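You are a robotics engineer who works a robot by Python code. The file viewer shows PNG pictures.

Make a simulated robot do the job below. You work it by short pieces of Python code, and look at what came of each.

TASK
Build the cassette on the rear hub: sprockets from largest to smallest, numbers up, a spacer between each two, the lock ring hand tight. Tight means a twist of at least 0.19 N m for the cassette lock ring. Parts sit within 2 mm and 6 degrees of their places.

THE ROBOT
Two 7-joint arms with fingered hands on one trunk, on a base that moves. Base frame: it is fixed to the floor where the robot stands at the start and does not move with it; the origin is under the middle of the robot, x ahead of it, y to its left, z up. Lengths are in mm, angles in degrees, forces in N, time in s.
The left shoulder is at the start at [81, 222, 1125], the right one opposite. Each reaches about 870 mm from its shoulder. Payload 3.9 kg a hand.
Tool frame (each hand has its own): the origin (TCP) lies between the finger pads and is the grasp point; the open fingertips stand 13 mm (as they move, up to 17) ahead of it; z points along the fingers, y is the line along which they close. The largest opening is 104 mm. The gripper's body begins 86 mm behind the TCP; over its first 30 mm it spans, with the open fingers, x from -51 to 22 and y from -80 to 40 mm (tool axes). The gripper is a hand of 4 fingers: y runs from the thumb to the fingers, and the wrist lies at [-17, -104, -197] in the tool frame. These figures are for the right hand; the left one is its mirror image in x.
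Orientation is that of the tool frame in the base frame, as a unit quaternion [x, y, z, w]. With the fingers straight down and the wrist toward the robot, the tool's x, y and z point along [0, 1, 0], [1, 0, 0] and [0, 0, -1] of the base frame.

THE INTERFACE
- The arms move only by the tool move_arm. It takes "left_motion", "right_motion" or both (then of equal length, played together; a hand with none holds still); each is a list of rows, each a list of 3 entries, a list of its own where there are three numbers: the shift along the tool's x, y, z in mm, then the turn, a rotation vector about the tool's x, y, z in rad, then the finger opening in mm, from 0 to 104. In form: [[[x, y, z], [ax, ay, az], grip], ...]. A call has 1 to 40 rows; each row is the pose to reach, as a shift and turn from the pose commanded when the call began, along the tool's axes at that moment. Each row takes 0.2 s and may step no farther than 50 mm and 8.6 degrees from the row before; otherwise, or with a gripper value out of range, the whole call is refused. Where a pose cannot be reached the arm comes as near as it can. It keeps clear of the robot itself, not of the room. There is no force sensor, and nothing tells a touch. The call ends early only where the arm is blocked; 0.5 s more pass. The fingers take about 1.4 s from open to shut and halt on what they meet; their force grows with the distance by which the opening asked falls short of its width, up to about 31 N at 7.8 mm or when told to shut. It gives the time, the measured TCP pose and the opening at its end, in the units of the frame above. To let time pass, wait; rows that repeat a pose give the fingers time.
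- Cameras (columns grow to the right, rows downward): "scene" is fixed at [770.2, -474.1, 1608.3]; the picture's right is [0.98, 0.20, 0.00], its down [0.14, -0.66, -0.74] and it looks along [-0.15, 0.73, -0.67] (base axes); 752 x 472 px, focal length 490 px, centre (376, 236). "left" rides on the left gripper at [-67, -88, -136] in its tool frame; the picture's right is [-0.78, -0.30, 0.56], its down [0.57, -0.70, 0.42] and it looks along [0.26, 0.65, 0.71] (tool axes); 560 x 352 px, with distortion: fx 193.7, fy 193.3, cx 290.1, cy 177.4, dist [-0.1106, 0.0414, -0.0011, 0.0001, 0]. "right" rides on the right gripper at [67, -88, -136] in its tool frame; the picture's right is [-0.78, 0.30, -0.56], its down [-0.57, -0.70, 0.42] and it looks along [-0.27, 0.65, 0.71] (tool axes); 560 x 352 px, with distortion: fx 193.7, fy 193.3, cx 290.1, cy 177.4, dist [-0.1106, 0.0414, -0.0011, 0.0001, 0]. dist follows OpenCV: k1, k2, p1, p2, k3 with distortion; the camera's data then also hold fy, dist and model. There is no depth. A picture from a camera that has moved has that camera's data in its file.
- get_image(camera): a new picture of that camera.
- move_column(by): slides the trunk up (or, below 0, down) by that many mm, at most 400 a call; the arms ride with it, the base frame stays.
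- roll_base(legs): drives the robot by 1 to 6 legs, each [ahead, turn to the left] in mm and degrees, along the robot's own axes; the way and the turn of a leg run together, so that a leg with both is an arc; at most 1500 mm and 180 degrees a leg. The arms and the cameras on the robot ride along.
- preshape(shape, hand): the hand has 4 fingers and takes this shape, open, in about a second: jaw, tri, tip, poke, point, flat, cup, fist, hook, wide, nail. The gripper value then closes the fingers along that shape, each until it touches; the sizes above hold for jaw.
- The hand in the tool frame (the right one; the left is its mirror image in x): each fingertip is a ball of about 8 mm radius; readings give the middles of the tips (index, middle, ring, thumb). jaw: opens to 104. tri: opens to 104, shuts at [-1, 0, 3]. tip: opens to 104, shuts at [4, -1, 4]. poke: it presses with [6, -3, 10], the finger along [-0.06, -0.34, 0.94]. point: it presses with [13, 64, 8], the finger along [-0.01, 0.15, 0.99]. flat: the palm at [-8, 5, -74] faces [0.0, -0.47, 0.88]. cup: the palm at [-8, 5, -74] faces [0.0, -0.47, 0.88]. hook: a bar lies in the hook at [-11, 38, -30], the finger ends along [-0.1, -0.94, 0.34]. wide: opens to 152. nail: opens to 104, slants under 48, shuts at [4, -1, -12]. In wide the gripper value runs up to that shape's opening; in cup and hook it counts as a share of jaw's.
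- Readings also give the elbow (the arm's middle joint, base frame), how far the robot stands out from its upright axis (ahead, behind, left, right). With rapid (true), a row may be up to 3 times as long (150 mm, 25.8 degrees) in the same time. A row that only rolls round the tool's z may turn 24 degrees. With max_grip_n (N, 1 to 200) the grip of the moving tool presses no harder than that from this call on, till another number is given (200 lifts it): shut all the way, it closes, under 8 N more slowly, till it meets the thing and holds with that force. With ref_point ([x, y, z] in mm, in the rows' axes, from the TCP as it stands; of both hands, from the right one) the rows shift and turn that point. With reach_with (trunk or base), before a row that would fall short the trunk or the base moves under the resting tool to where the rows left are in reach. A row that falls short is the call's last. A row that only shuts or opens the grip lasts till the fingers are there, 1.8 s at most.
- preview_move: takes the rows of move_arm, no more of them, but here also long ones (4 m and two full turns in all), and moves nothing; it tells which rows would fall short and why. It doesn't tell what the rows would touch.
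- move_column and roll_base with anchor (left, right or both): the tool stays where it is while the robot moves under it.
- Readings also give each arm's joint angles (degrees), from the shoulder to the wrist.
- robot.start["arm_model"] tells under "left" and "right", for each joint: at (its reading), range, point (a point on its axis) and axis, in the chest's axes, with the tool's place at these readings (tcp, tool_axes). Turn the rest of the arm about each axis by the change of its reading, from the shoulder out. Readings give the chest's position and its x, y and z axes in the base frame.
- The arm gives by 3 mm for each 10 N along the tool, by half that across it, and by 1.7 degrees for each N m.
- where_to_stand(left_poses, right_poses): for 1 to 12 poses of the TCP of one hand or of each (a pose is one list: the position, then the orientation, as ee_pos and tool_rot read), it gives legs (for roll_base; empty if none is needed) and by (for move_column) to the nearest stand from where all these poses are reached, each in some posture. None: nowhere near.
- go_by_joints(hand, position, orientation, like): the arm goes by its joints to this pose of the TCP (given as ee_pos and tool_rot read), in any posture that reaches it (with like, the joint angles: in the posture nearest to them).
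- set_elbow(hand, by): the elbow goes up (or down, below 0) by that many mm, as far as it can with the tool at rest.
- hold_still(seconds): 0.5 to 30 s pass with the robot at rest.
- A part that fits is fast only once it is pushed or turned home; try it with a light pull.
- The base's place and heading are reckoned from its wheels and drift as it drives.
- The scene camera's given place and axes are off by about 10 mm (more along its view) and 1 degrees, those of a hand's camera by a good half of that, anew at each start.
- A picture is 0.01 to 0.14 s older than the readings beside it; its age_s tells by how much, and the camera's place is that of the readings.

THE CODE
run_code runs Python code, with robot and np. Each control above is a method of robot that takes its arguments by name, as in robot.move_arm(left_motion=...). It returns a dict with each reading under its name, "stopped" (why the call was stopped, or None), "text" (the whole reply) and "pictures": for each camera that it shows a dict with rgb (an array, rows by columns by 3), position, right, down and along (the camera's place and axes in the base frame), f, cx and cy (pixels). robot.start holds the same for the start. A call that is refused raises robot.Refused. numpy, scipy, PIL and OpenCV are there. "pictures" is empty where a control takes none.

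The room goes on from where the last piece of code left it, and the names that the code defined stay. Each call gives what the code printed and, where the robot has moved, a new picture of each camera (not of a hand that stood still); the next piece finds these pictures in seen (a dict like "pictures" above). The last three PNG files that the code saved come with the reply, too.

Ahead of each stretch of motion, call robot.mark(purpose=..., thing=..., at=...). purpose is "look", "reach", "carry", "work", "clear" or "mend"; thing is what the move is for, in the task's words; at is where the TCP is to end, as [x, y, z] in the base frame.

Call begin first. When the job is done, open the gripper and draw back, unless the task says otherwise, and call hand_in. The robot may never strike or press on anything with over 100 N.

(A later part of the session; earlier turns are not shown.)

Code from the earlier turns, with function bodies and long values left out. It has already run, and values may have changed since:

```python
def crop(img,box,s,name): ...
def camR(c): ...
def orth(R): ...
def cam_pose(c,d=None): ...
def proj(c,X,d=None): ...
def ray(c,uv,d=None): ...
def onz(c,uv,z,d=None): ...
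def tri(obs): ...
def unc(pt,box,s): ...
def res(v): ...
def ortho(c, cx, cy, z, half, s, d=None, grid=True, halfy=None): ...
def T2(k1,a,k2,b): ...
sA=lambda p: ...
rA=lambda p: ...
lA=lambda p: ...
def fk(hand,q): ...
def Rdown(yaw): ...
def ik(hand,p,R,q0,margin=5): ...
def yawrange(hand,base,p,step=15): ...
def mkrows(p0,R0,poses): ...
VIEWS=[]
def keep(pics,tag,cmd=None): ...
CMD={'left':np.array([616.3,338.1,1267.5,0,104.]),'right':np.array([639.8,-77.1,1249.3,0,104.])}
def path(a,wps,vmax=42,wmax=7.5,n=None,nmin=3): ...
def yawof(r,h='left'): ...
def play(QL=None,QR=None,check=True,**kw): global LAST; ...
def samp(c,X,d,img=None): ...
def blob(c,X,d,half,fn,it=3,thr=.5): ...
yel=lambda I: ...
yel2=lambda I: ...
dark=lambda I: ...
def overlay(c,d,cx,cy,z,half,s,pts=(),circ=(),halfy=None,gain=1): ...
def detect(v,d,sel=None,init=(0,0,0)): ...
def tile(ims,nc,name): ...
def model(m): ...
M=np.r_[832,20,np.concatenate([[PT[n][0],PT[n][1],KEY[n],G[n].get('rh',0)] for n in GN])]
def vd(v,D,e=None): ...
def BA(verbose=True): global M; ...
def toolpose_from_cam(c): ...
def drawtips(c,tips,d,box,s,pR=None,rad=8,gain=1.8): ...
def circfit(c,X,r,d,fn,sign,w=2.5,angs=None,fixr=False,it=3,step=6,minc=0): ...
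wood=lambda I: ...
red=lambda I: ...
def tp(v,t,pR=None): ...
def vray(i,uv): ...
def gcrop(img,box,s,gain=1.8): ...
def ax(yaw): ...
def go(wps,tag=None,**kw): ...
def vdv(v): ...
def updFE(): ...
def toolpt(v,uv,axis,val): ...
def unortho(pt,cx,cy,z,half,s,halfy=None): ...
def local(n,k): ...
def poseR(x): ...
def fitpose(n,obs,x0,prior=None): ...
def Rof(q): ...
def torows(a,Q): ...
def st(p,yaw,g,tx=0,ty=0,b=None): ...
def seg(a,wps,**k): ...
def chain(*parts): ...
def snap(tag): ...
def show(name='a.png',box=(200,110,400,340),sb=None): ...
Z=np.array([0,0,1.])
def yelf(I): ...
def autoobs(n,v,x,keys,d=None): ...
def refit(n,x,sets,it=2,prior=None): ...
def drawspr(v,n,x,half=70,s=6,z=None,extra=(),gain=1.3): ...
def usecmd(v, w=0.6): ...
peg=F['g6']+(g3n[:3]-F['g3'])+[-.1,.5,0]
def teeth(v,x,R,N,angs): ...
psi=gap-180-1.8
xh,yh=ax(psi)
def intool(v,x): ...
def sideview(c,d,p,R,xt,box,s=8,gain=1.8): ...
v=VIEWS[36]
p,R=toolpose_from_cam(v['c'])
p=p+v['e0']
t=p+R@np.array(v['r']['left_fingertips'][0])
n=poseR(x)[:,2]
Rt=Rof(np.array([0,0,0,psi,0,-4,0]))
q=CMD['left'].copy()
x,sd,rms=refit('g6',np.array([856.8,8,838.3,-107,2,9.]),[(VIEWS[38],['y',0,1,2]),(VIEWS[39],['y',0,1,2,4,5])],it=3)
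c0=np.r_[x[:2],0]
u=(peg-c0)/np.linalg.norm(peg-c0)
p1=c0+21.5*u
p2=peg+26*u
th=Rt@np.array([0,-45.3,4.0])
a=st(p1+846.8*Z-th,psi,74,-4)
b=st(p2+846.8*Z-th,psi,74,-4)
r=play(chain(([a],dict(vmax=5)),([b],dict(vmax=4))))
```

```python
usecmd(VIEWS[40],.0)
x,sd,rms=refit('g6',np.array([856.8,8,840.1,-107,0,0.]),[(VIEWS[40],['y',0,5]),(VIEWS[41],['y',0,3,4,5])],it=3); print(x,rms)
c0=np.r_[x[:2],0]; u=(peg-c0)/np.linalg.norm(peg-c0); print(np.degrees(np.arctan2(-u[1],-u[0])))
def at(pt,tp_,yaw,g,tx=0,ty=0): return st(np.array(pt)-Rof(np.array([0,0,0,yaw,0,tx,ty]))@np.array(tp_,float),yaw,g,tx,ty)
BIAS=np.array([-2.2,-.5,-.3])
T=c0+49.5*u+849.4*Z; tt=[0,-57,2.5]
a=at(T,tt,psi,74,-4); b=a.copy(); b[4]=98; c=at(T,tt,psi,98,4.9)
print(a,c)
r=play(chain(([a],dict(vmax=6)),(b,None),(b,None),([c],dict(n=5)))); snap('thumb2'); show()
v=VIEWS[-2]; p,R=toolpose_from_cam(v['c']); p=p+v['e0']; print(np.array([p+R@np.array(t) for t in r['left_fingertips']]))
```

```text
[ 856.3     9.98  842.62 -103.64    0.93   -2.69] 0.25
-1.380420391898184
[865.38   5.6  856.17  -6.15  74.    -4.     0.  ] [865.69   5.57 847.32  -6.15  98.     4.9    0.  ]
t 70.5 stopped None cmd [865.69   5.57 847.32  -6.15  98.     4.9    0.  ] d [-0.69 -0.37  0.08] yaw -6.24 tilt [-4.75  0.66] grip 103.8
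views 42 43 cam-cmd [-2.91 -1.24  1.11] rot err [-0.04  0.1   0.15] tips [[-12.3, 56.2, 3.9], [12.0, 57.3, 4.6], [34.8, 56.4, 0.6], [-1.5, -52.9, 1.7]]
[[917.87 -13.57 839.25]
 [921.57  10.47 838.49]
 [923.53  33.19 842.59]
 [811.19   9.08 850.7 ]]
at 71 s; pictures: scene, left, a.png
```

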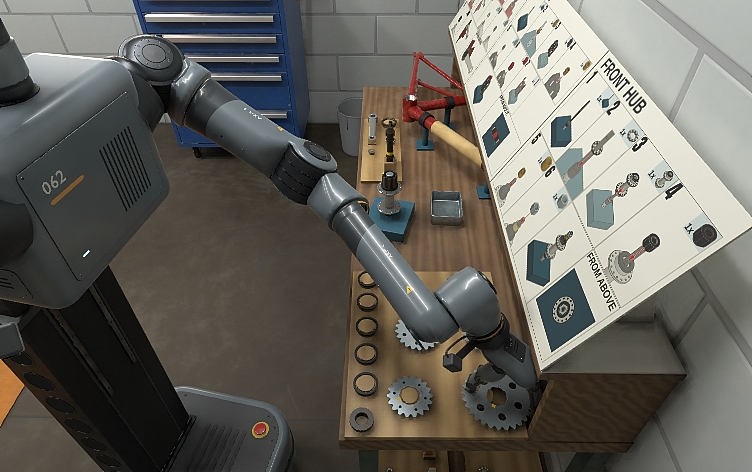

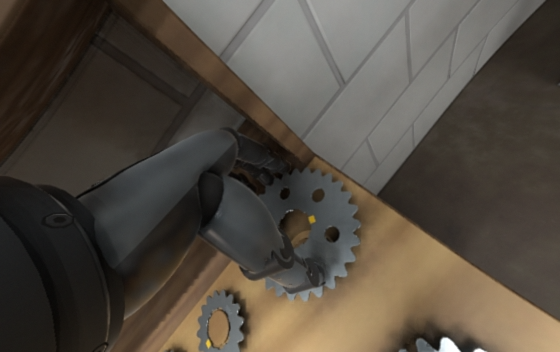

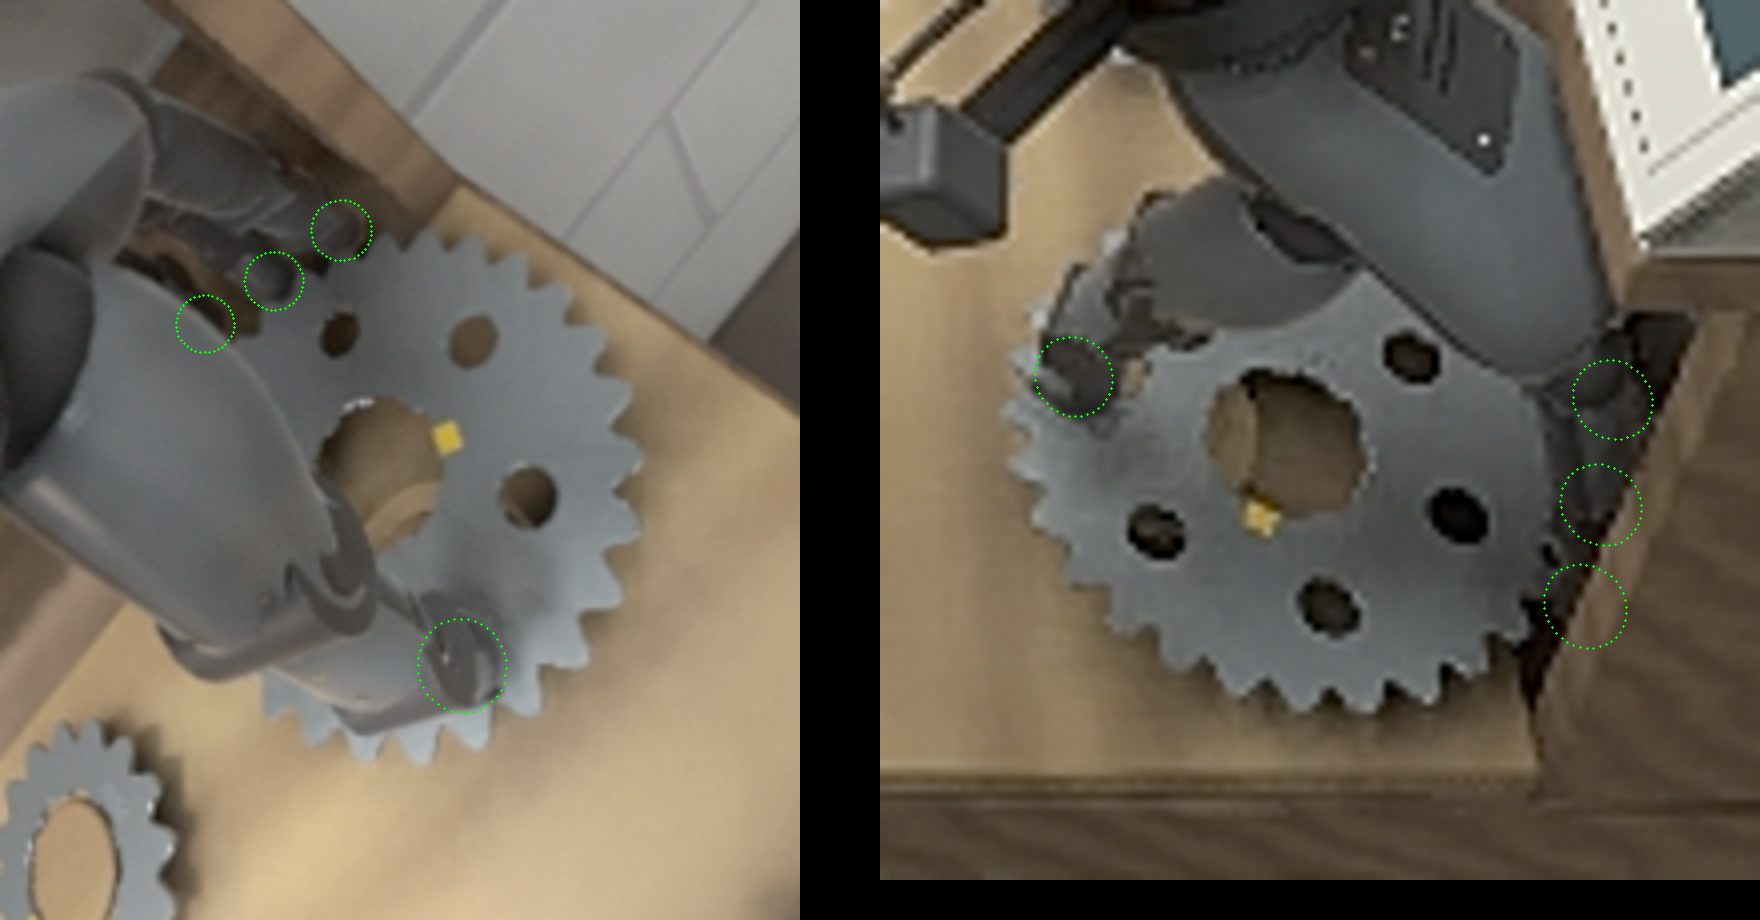

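```python
usecmd(VIEWS[42],.3)
x,sd,rms=refit('g6',np.array([856.5,9,841,-105,0,0.]),[(VIEWS[42],['y',0,1]),(VIEWS[43],['y',0,1,2,5])],it=3); print(x,rms)
xs,sd,rms=refit('g6',x.copy(),[(VIEWS[43],['y',0,1,2,5])],it=2,prior=np.array([9,9,.01,9,3,3])); print(xs,rms)
# the middle between index and middle finger ends 59 mm beyond the peg
tgt=at(peg+57.5*yh+837.9*Z,[0,56.8,4.2],psi,98,4.9); tgt[2]=CMD['left'][2]-.6; print(tgt,CMD['left'])
r=play(chain(([tgt],dict(vmax=4)))); snap('push1')
tile([overlay(VIEWS[i]['c'],vdv(VIEWS[i]),830,11,838,62,7,gain=1.3) for i in (-2,-1)],2,'a.png')
```

```text
[ 857.21   10.23  839.74 -104.15    0.23    0.76] 0.18
[ 857.03    9.96  839.74 -104.32    0.18    0.37] 0.11
[833.67  10.98 846.72  -6.15  98.     4.9    0.  ] [865.69   5.57 847.32  -6.15  98.     4.9    0.  ]
t 73.1 stopped None cmd [833.67  10.98 846.72  -6.15  98.     4.9    0.  ] d [-1.17  0.02 -1.12] yaw -6.25 tilt [-4.68  0.42] grip 93.5
views 44 45 cam-cmd [-1.99 -1.26  0.21] rot err [-0.25 -0.06  0.08] tips [[-11.2, 54.7, 3.8], [12.0, 57.3, 4.6], [34.8, 56.4, 0.6], [0.3, -57.6, 1.8]]
at 73 s; pictures: scene, left, a.png
```

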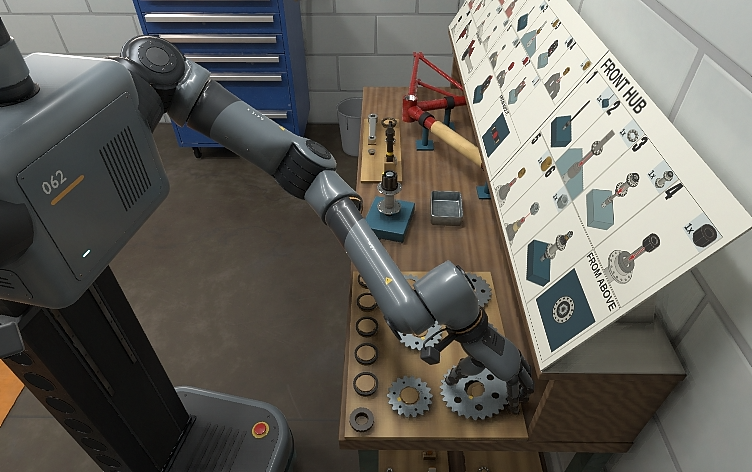

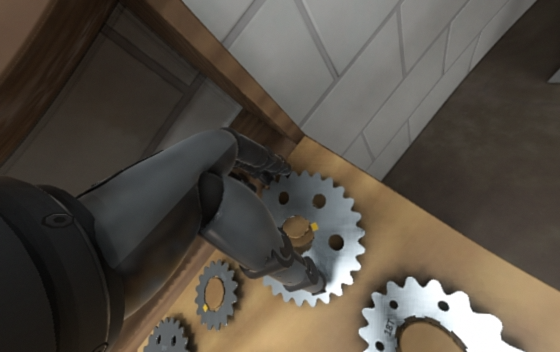

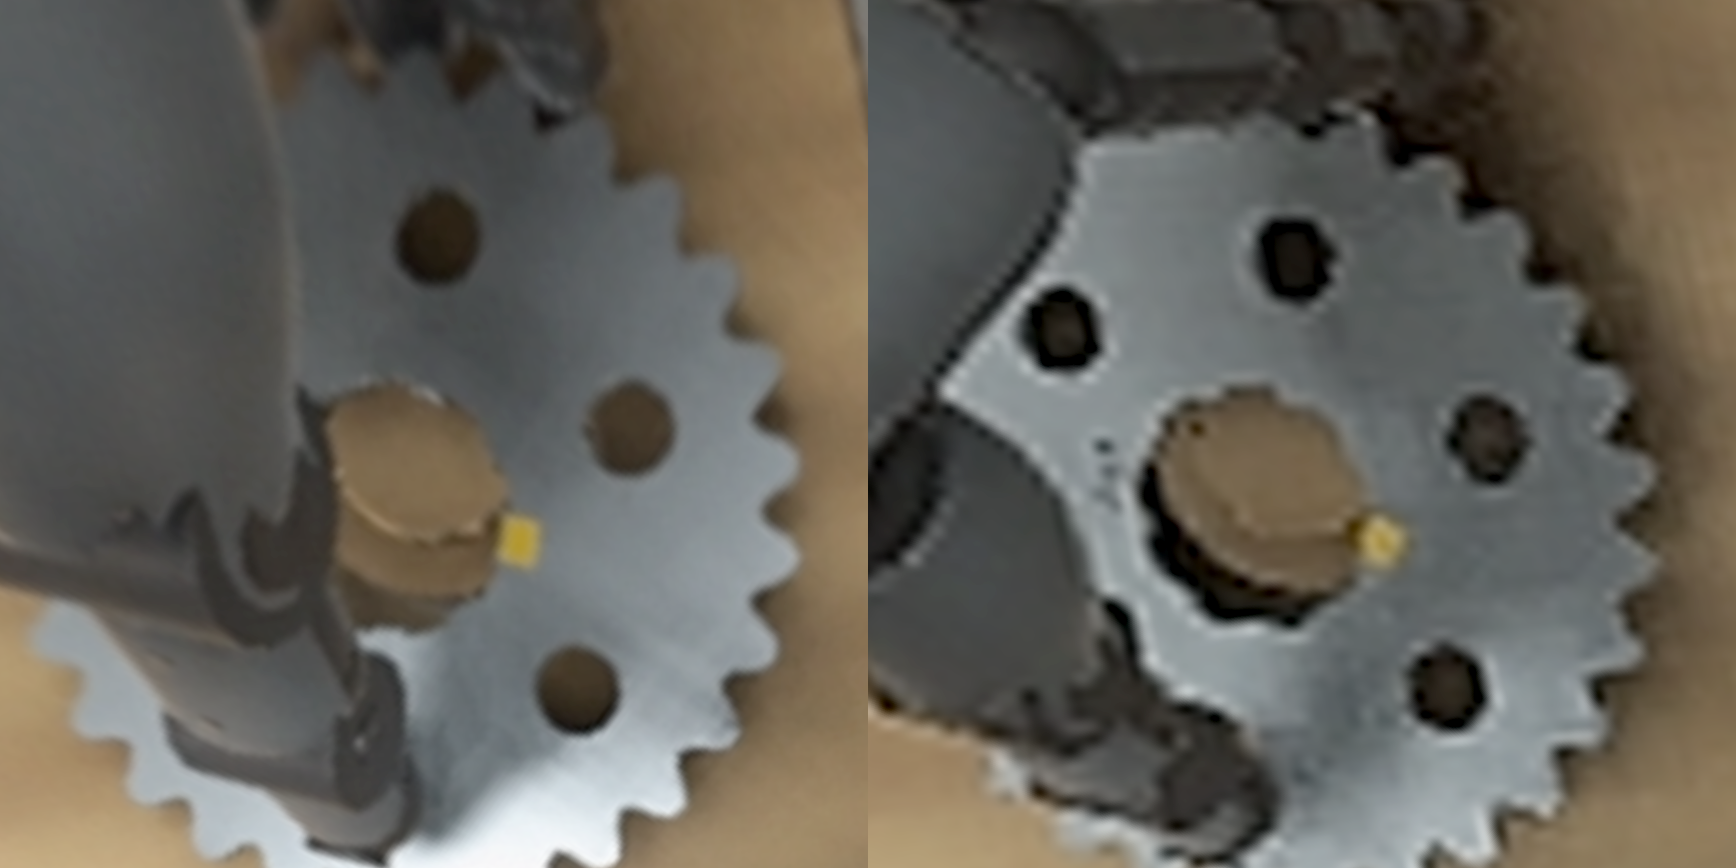

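```python
usecmd(VIEWS[44],.4)
x,sd,rms=refit('g6',np.array([820,15.5,838.3,-104.5,-3,-8.]),[(VIEWS[44],['y',0,1,5]),(VIEWS[45],['y',0,1,2,5])],it=3); print(x,rms)
g3n,_,_=refit('g3',np.array([713.8,-19.5,M[0],-148,0,0]),[(VIEWS[45],['y',0,1,2,3,4,5])],it=3,prior=np.array([10,10,.01,10,.01,.01])); print(g3n)
for i in (44,45):
    Y,rr,e,_=circfit(VIEWS[i]['c'],peg+838.1*Z,14.6,vdv(VIEWS[i]),red,-1,w=2.5,angs=np.arange(120,215,5),fixr=True); print('peg',Y,e)
X6=x
c0=np.r_[x[:2],0]; u=(peg-c0)/np.linalg.norm(peg-c0); print(np.degrees(np.arctan2(u[1],u[0])),np.linalg.norm(peg-c0))
ex=[(peg+838.1*Z,14.6),(peg+836.1*Z,21.5,'cyan')]
tile([drawspr(VIEWS[44],'g6',x,extra=ex),drawspr(VIEWS[45],'g6',x,extra=ex)],2,'a.png')
```

```text
[ 818.96   17.34  838.57 -104.25   -2.74   -7.42] 0.18
[ 713.71  -19.48  838.14 -147.78   -0.      0.  ]
peg [829.1   11.62 838.1 ] 0.10727762992660317
peg [829.94  11.03 838.1 ] 0.2814915051459028
-30.899514930497414 13.105440547453611
at 73 s; pictures: a.png
```

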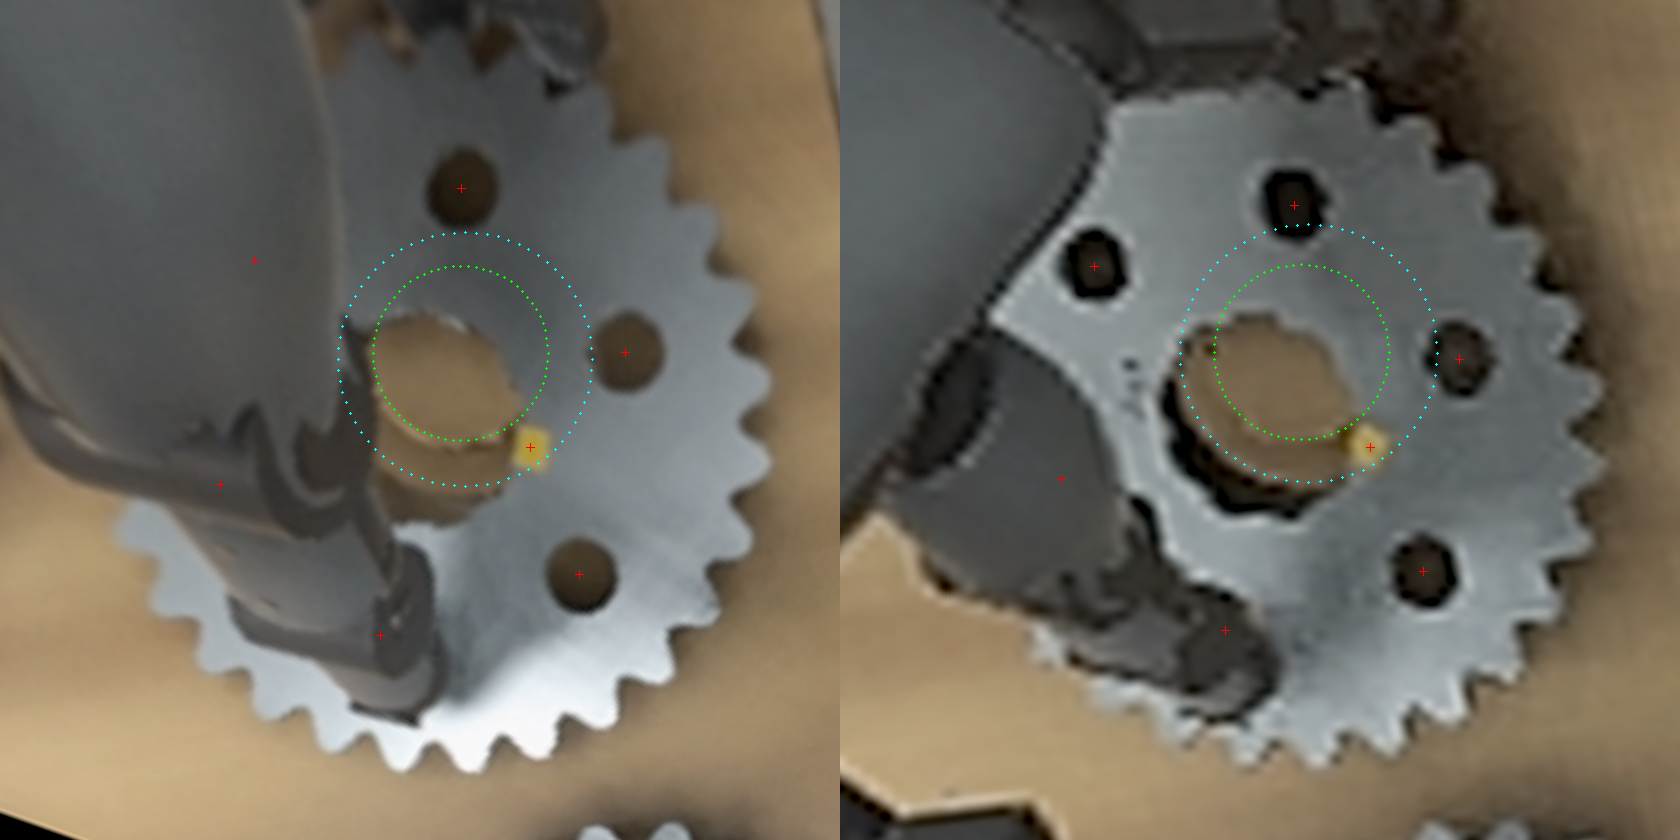

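```python
peg=np.array([829.8,11.2,0]); c0=np.array([819.0,17.2,0]); u=(peg-c0)/np.linalg.norm(peg-c0); ps2=-28
tt=[0,-57.3,2.0]
q=CMD['left'].copy(); q[:3]+=3*yh+16*Z; q[5]=2
a=at(c0-69.5*u+852*Z,tt,ps2,98,-6.3); b=at(c0-69.5*u+838.8*Z,tt,ps2,98,-6.3)
r=play(chain(([q,a],dict(vmax=10,wmax=5)),([b],dict(vmax=5)))); snap('push2'); show()
v=VIEWS[-2]; usecmd(v,.3); p,R=toolpose_from_cam(v['c']); p=p+v['e0']; print(np.array([p+R@np.array(t) for t in r['left_fingertips']]))
x,sd,rms=refit('g6',np.array([819,17.2,839.5,-104.3,0,-2.]),[(VIEWS[-2],['y',0,5]),(VIEWS[-1],['y',0,4,5])],it=3); print(x,sd,rms)
```

```text
t 76.1 stopped None cmd [810.54  24.82 847.38 -28.    98.    -6.3    0.  ] d [-1.74 -0.52  0.42] yaw -28.02 tilt [ 5.69 -3.25] grip 93.5
views 46 47 cam-cmd [-4.33 -0.04  0.2 ] rot err [-0.17 -0.26 -0.12] tips [[-11.2, 54.7, 3.8], [12.0, 57.3, 4.6], [34.8, 56.4, 0.6], [0.3, -57.6, 1.8]]
[[850.92 -11.06 849.95]
 [864.14   8.19 849.34]
 [873.64  28.98 853.1 ]
 [757.48  51.4  839.22]]
[ 819.02   16.86  842.43 -104.35    2.69   -0.34] [0.18 0.11 0.55 0.31 1.11 0.66] 0.23
at 76 s; pictures: scene, left, a.png
```

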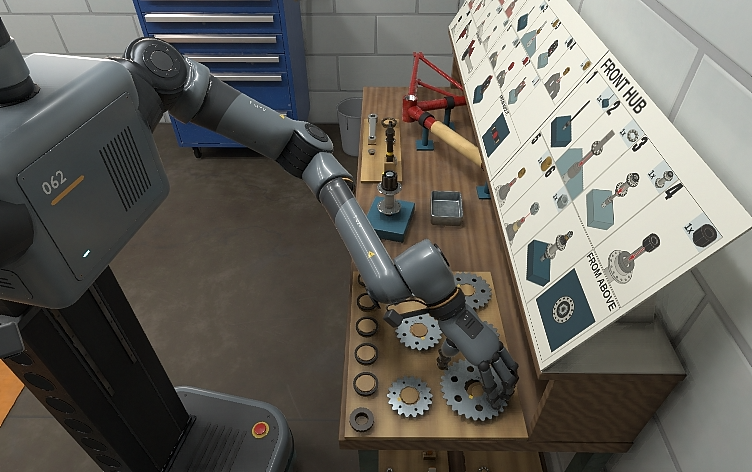

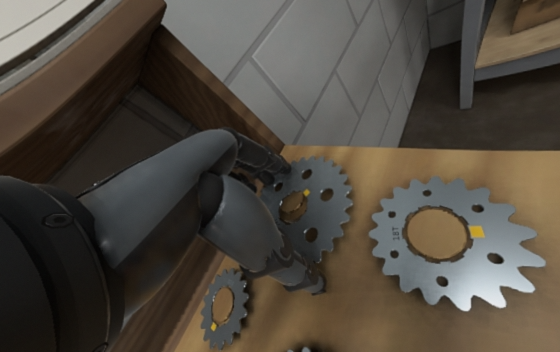

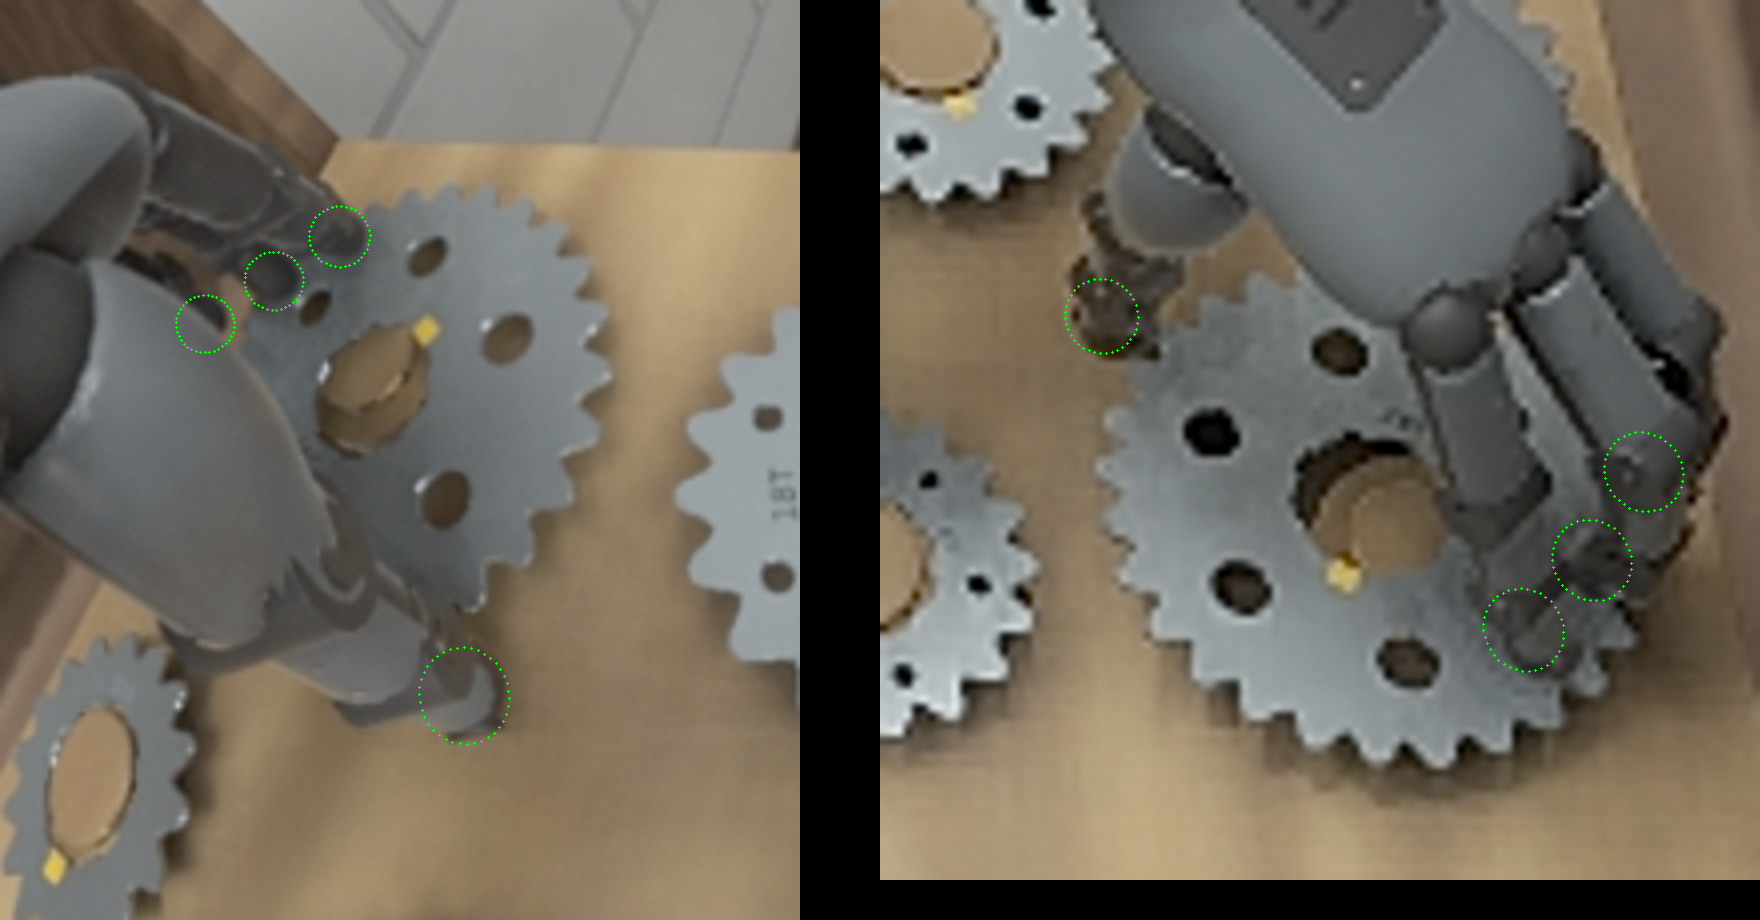

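```python
q=CMD['left'].copy(); q[:3]+=17*u+.3*Z
r=play(chain(([q],dict(vmax=4)))); snap('push3')
tile([overlay(VIEWS[i]['c'],vdv(VIEWS[i]),830,11,839,62,7,gain=1.3) for i in (-2,-1)],2,'a.png')
v=VIEWS[-2]; usecmd(v,.3); p,R=toolpose_from_cam(v['c']); p=p+v['e0']; print(np.array([p+R@np.array(t) for t in r['left_fingertips']]))
```

```text
t 78.0 stopped None cmd [825.4   16.56 847.68 -28.    98.    -6.3    0.  ] d [-2.   -0.56 -0.28] yaw -28.02 tilt [ 5.59 -3.31] grip 92.7
views 48 49 cam-cmd [-2.5  -0.98 -0.53] rot err [-0.11 -0.37  0.  ] tips [[-11.2, 54.7, 3.8], [12.0, 57.3, 4.6], [34.8, 56.4, 0.6], [0.0, -57.6, 1.4]]
[[866.26 -19.76 849.7 ]
 [879.52  -0.54 849.05]
 [889.07  20.23 852.78]
 [772.76  42.66 839.48]]
at 78 s; pictures: scene, left, a.png
```

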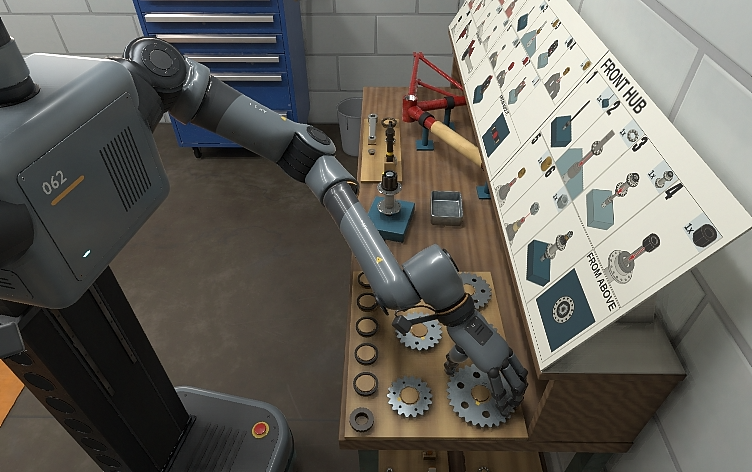

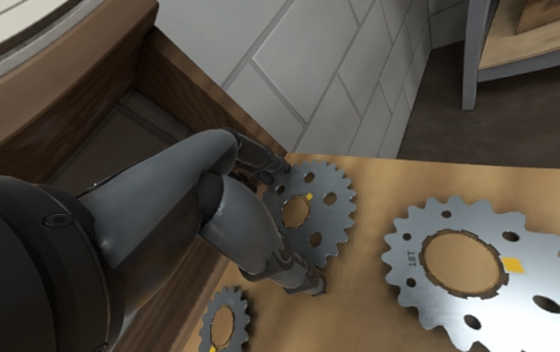

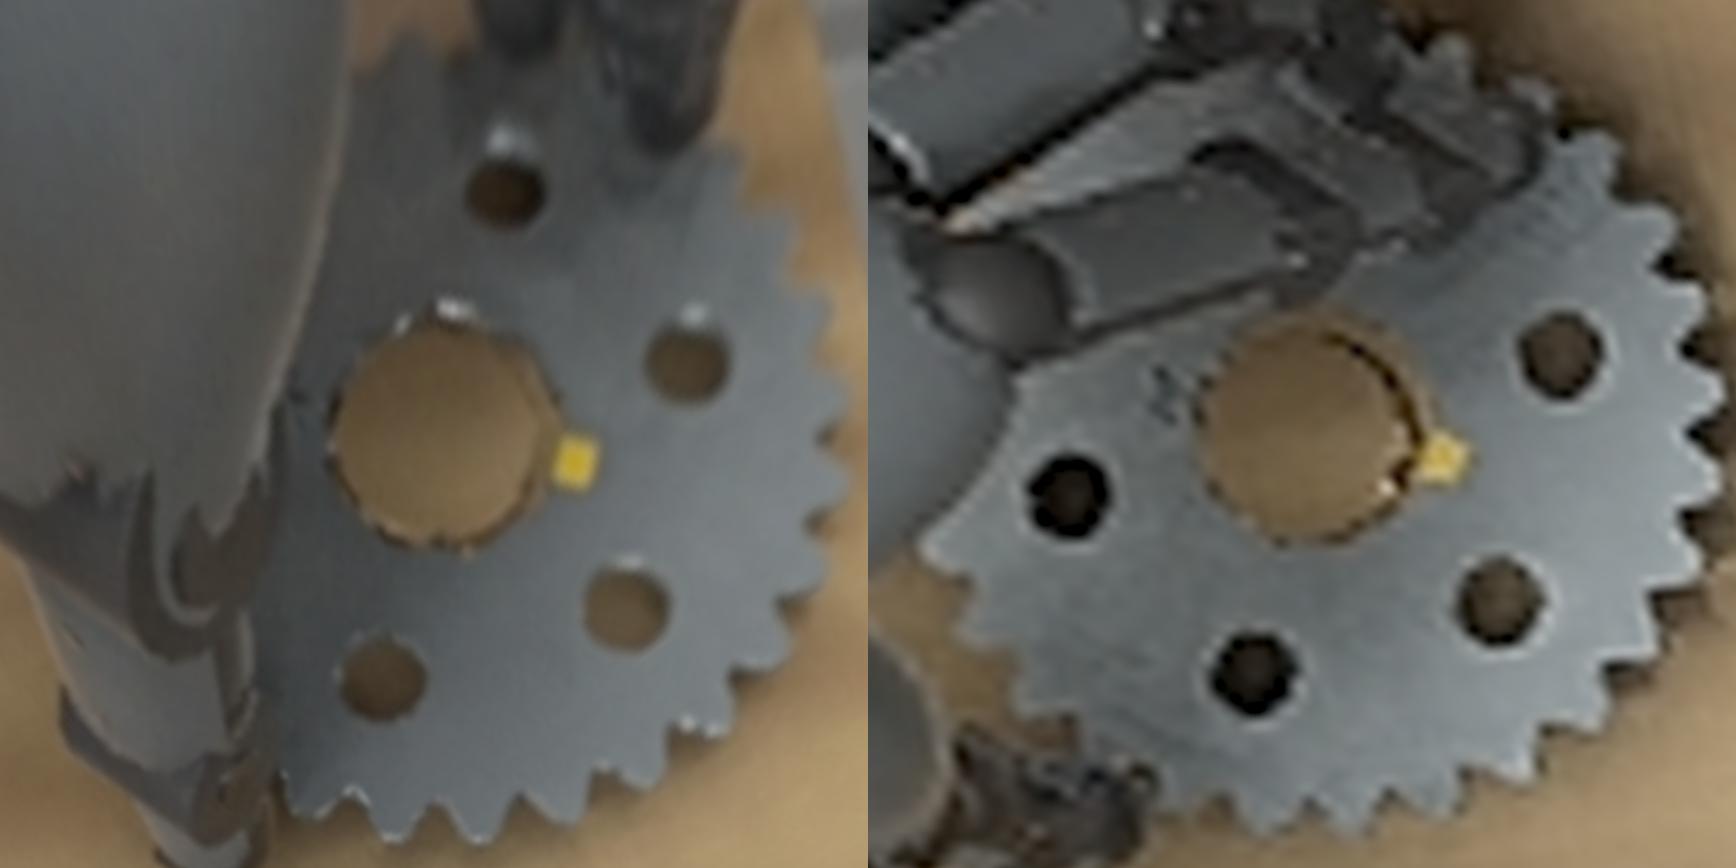

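```python
x,sd,rms=refit('g6',np.array([830.3,9.5,838.1,-104.3,0,0.]),[(VIEWS[48],['y',0,5]),(VIEWS[49],['y',0,3,4,5])],it=3,prior=np.array([9,9,.01,9,.01,.01])); print(x,rms)
X6=x; psi=-12; xh,yh=ax(psi)
robot.mark(purpose='mend',thing='largest sprocket',at=[816,10,836])
cen=np.r_[x[:2],837.3]; inh=[3,14.0,-2.7]
q=CMD['left'].copy(); q[2]+=5; q[:3]-=1.5*u; q[4]=152
a=at(cen+16*Z,inh,psi,152,5.4,3); b=at(cen,inh,psi,152,5.4,3); print(b)
r=play(chain(([q,a],dict(vmax=7,wmax=4)),([b],dict(vmax=5)))); snap('low6c'); show()
def tipsw(v,w=.4):
    if 'done' not in v: usecmd(v,w); v['done']=1
    p,R=toolpose_from_cam(v['c']); p=p+v['e0']; return np.array([p+R@np.array(t) for t in v['r']['left_fingertips']])
T=tipsw(VIEWS[-2]); print(T,np.linalg.norm(T[:,:2]-x[:2],axis=1))
```

```text
[ 831.14    9.74  838.1  -104.06    0.     -0.  ] 0.13
[818.85  10.36 836.08 -12.   152.     5.4    3.  ]
t 81.0 stopped None cmd [818.85  10.36 836.08 -12.   152.     5.4    3.  ] d [-0.05  0.54 -1.58] yaw -11.97 tilt [-4.61  4.07] grip 151.5
views 50 51 cam-cmd [-0.84 -0.41 -0.3 ] rot err [0.03 0.16 0.02] tips [[-15.0, 82.9, -14.2], [11.7, 83.9, -12.6], [37.3, 83.1, -17.3], [-0.1, -84.1, -14.2]]
[[896.46 -22.47 840.83]
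 [902.93   3.5  840.62]
 [907.92  28.3  846.77]
 [736.91  26.3  857.46]] [72.82 72.05 78.99 95.68]
at 81 s; pictures: scene, left, a.png
```

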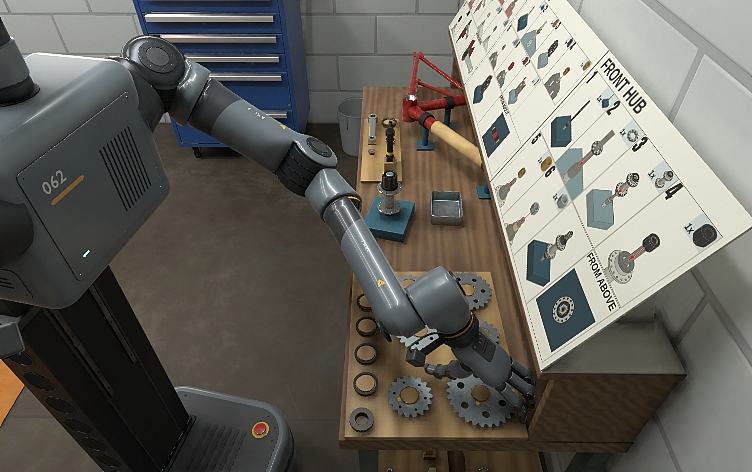

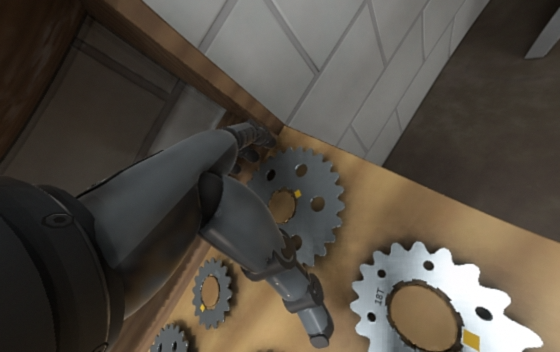

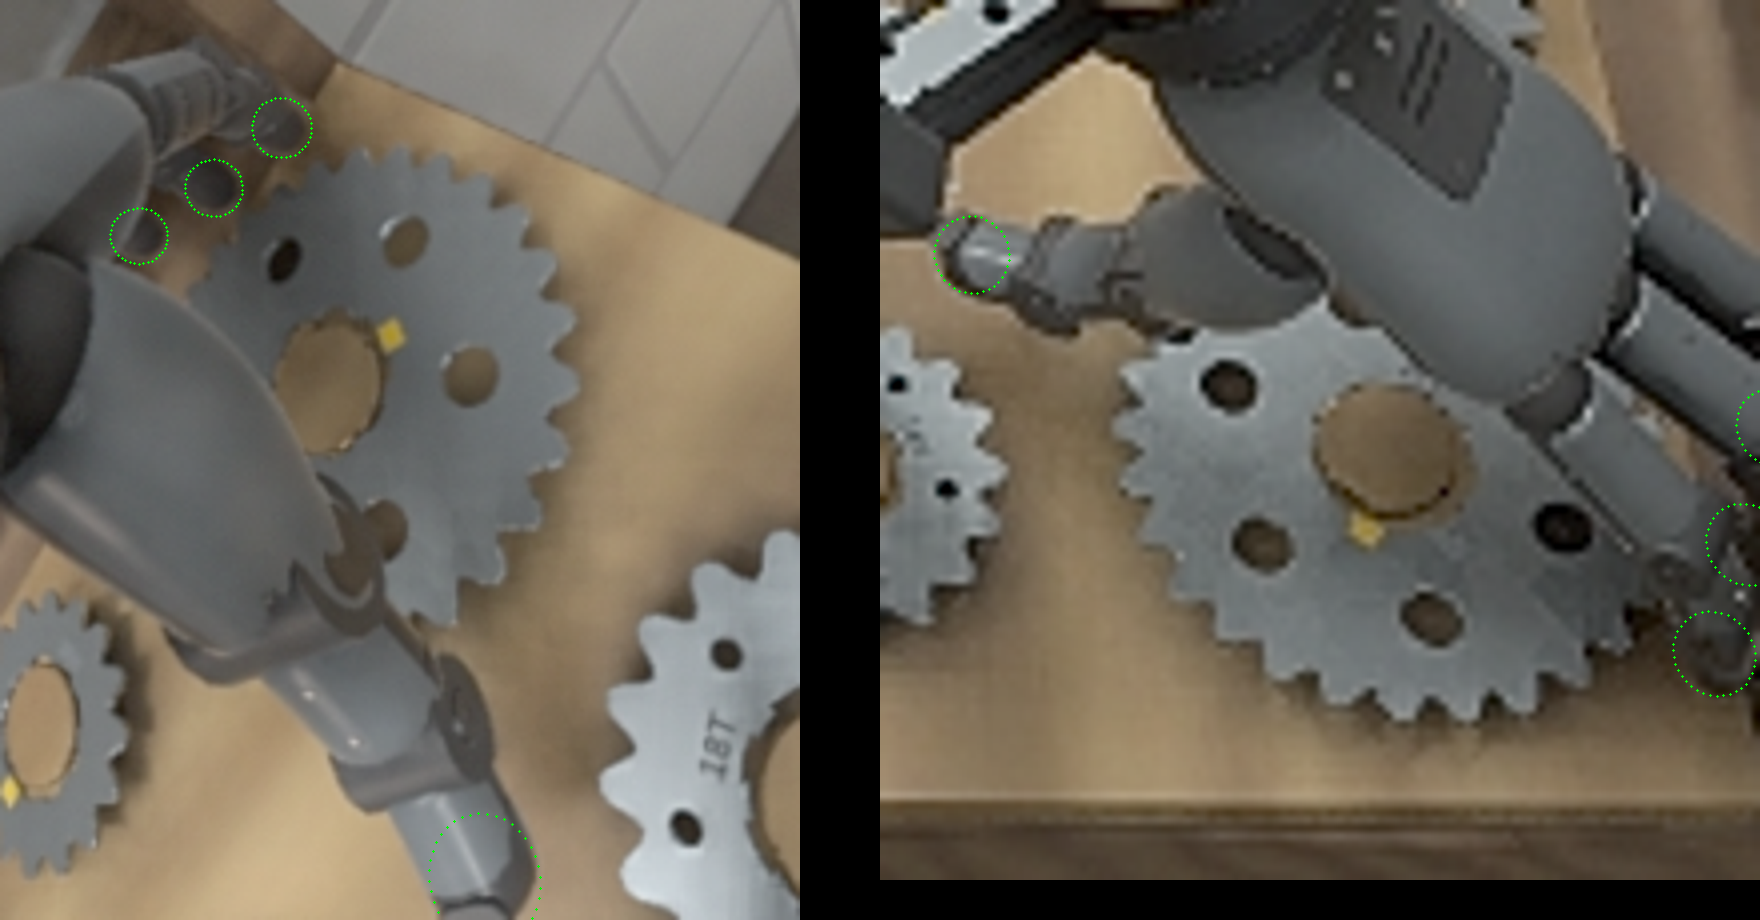

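```python
v=VIEWS[50]
xl,sd,rms=refit('g6',X6.copy(),[(v,['y',0,1])],it=3,prior=np.array([9,9,.01,9,.01,.01])); print(xl,rms,intool(v,xl))
cur=CMD['left']; fp=[0,79.5,-10]
pf=cur[:3]+Rof(cur)@np.array(fp)-3.5*yh-.3*Z
q=at(pf+BIAS,fp,psi,152,6.1,3); print(q)
q2=q.copy(); q2[4]=0
r=play(np.array([(cur+q)/2,q,q,q2,q2,q2,q2,q2]),max_grip_n=10); snap('grip6c'); show()
x,sd,rms=refit('g6',X6.copy(),[(VIEWS[-2],['y',0,1]),(VIEWS[-1],['y',0,1,4,5])],it=3); print(x,rms,intool(VIEWS[-2],x))
T=tipsw(VIEWS[-2],0); print(T,np.linalg.norm(T[:,:2]-x[:2],axis=1))
```

```text
[ 831.29    9.73  838.1  -104.51    0.      0.  ] 0.19 (array([ 2.55, 13.07, -3.83]), array([ 3.15, -5.42]), np.float64(-92.62149274677901))
[815.4   11.07 836.75 -12.   152.     6.1    3.  ]
t 86.0 stopped None cmd [815.4   11.07 836.75 -12.     0.     6.1    3.  ] d [ 3.8  -1.27  6.75] yaw -12.00 tilt [-3.75  3.74] grip 115.0
views 52 53 cam-cmd [ 4.33 -0.89  9.09] rot err [-1.71  0.03  0.22] tips [[-12.6, 64.8, -2.0], [10.6, 66.9, 0.9], [36.1, 65.6, -2.8], [-0.3, -54.6, 1.6]]
[ 826.96   12.26  838.02 -104.83    0.01   -0.73] 0.33 (array([3.47, 7.34, 6.3 ]), array([ 2.84, -5.11]), np.float64(-92.65696496426803))
[[880.06 -16.03 841.03]
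 [886.89   6.35 839.2 ]
 [891.32  31.25 844.32]
 [766.08  21.26 847.26]] [60.17 60.22 67.1  61.54]
at 86 s; pictures: scene, left, a.png
```

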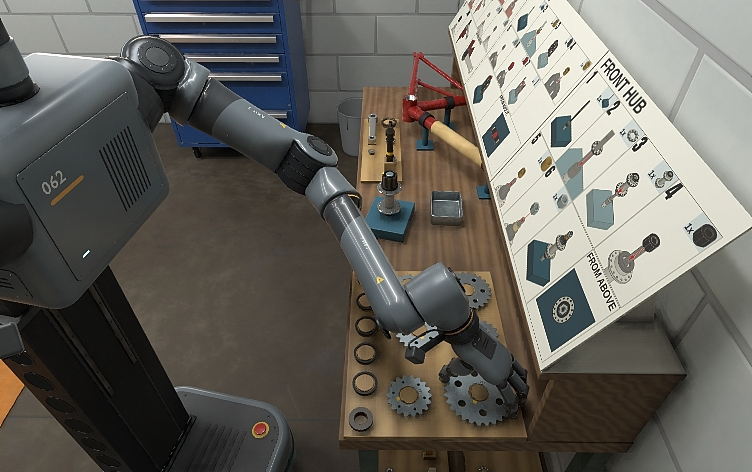

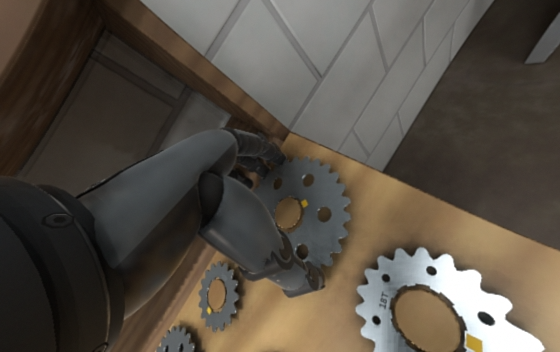

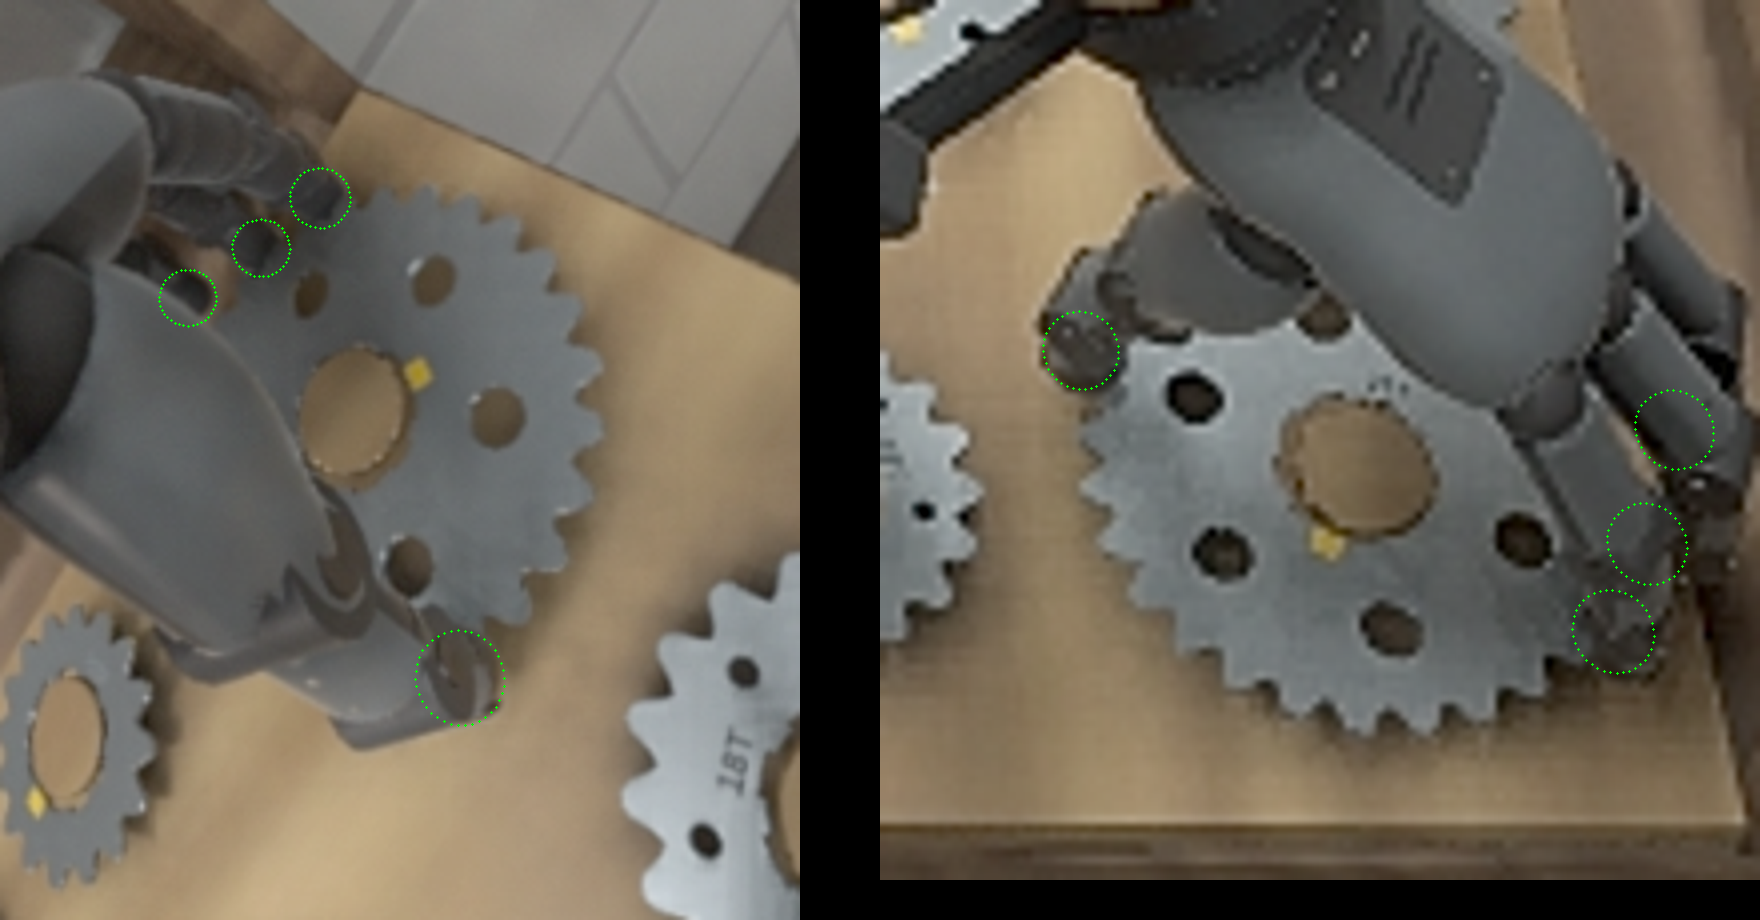

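```python
cur=CMD['left']; q=cur.copy(); q[:3]+=[4,-1,9.5]; q[5]=3.5; q[4]=126
BIAS=np.array([-1.2,-.3,-.6])
cen=np.array([827.0,12.2,838.1])
def gp(cen,dz,g,yaw,inh=(5,2),tx=0,ty=-6):
    R=Rof(np.array([0,0,0,yaw,0,tx,ty])); o=R@np.array([inh[0],inh[1],0.]); o[2]=0
    return st(cen-o+dz*Z,yaw,g,tx,ty)
a=gp(cen,7,126,psi); b=gp(cen,2.0,126,psi)
r=play(np.array([q,q,q]+list(seg(q,[a,b],vmax=4,wmax=3)))); snap('low6d'); show()
v=VIEWS[-2]; T=tipsw(v)
x,sd,rms=refit('g6',np.r_[cen,-104.8,0,0],[(VIEWS[-2],['y',0,1]),(VIEWS[-1],['y',0,1,4,5])],it=3); print(x,rms,intool(v,x))
xl,sd,rms=refit('g6',np.r_[cen,-104.8,0,0],[(v,['y',0,1])],it=3,prior=np.array([9,9,.01,9,.01,.01])); print(xl,rms,intool(v,xl))
print(T,np.linalg.norm(T[:,:2]-x[:2],axis=1))
```

```text
t 87.9 stopped None cmd [825.21   8.05 840.7  -12.   126.     0.    -6.  ] d [-2.21  0.75  0.3 ] yaw -11.95 tilt [-1.32 -5.64] grip 126.3
views 54 55 cam-cmd [-2.27  0.06  1.64] rot err [0.19 0.2  0.  ] tips [[-13.7, 68.9, -3.5], [10.5, 70.6, -2.6], [36.4, 70.7, -6.1], [0.1, -71.0, -4.0]]
[ 822.75   13.34  836.88 -103.84    0.29    0.67] 0.16 (array([ 5.31, -1.69,  3.65]), array([-5.93,  0.53]), np.float64(-91.82306497023222))
[ 821.81   13.21  838.1  -103.86    0.      0.  ] 0.21 (array([ 4.87, -2.58,  2.47]), array([-5.79, -0.18]), np.float64(-91.8470844694477))
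[[888.03 -19.16 845.69]
 [894.67   3.94 842.34]
 [900.21  29.47 843.2 ]
 [754.06  23.45 845.24]] [72.92 72.54 79.13 69.42]
at 88 s; pictures: scene, left, a.png
```

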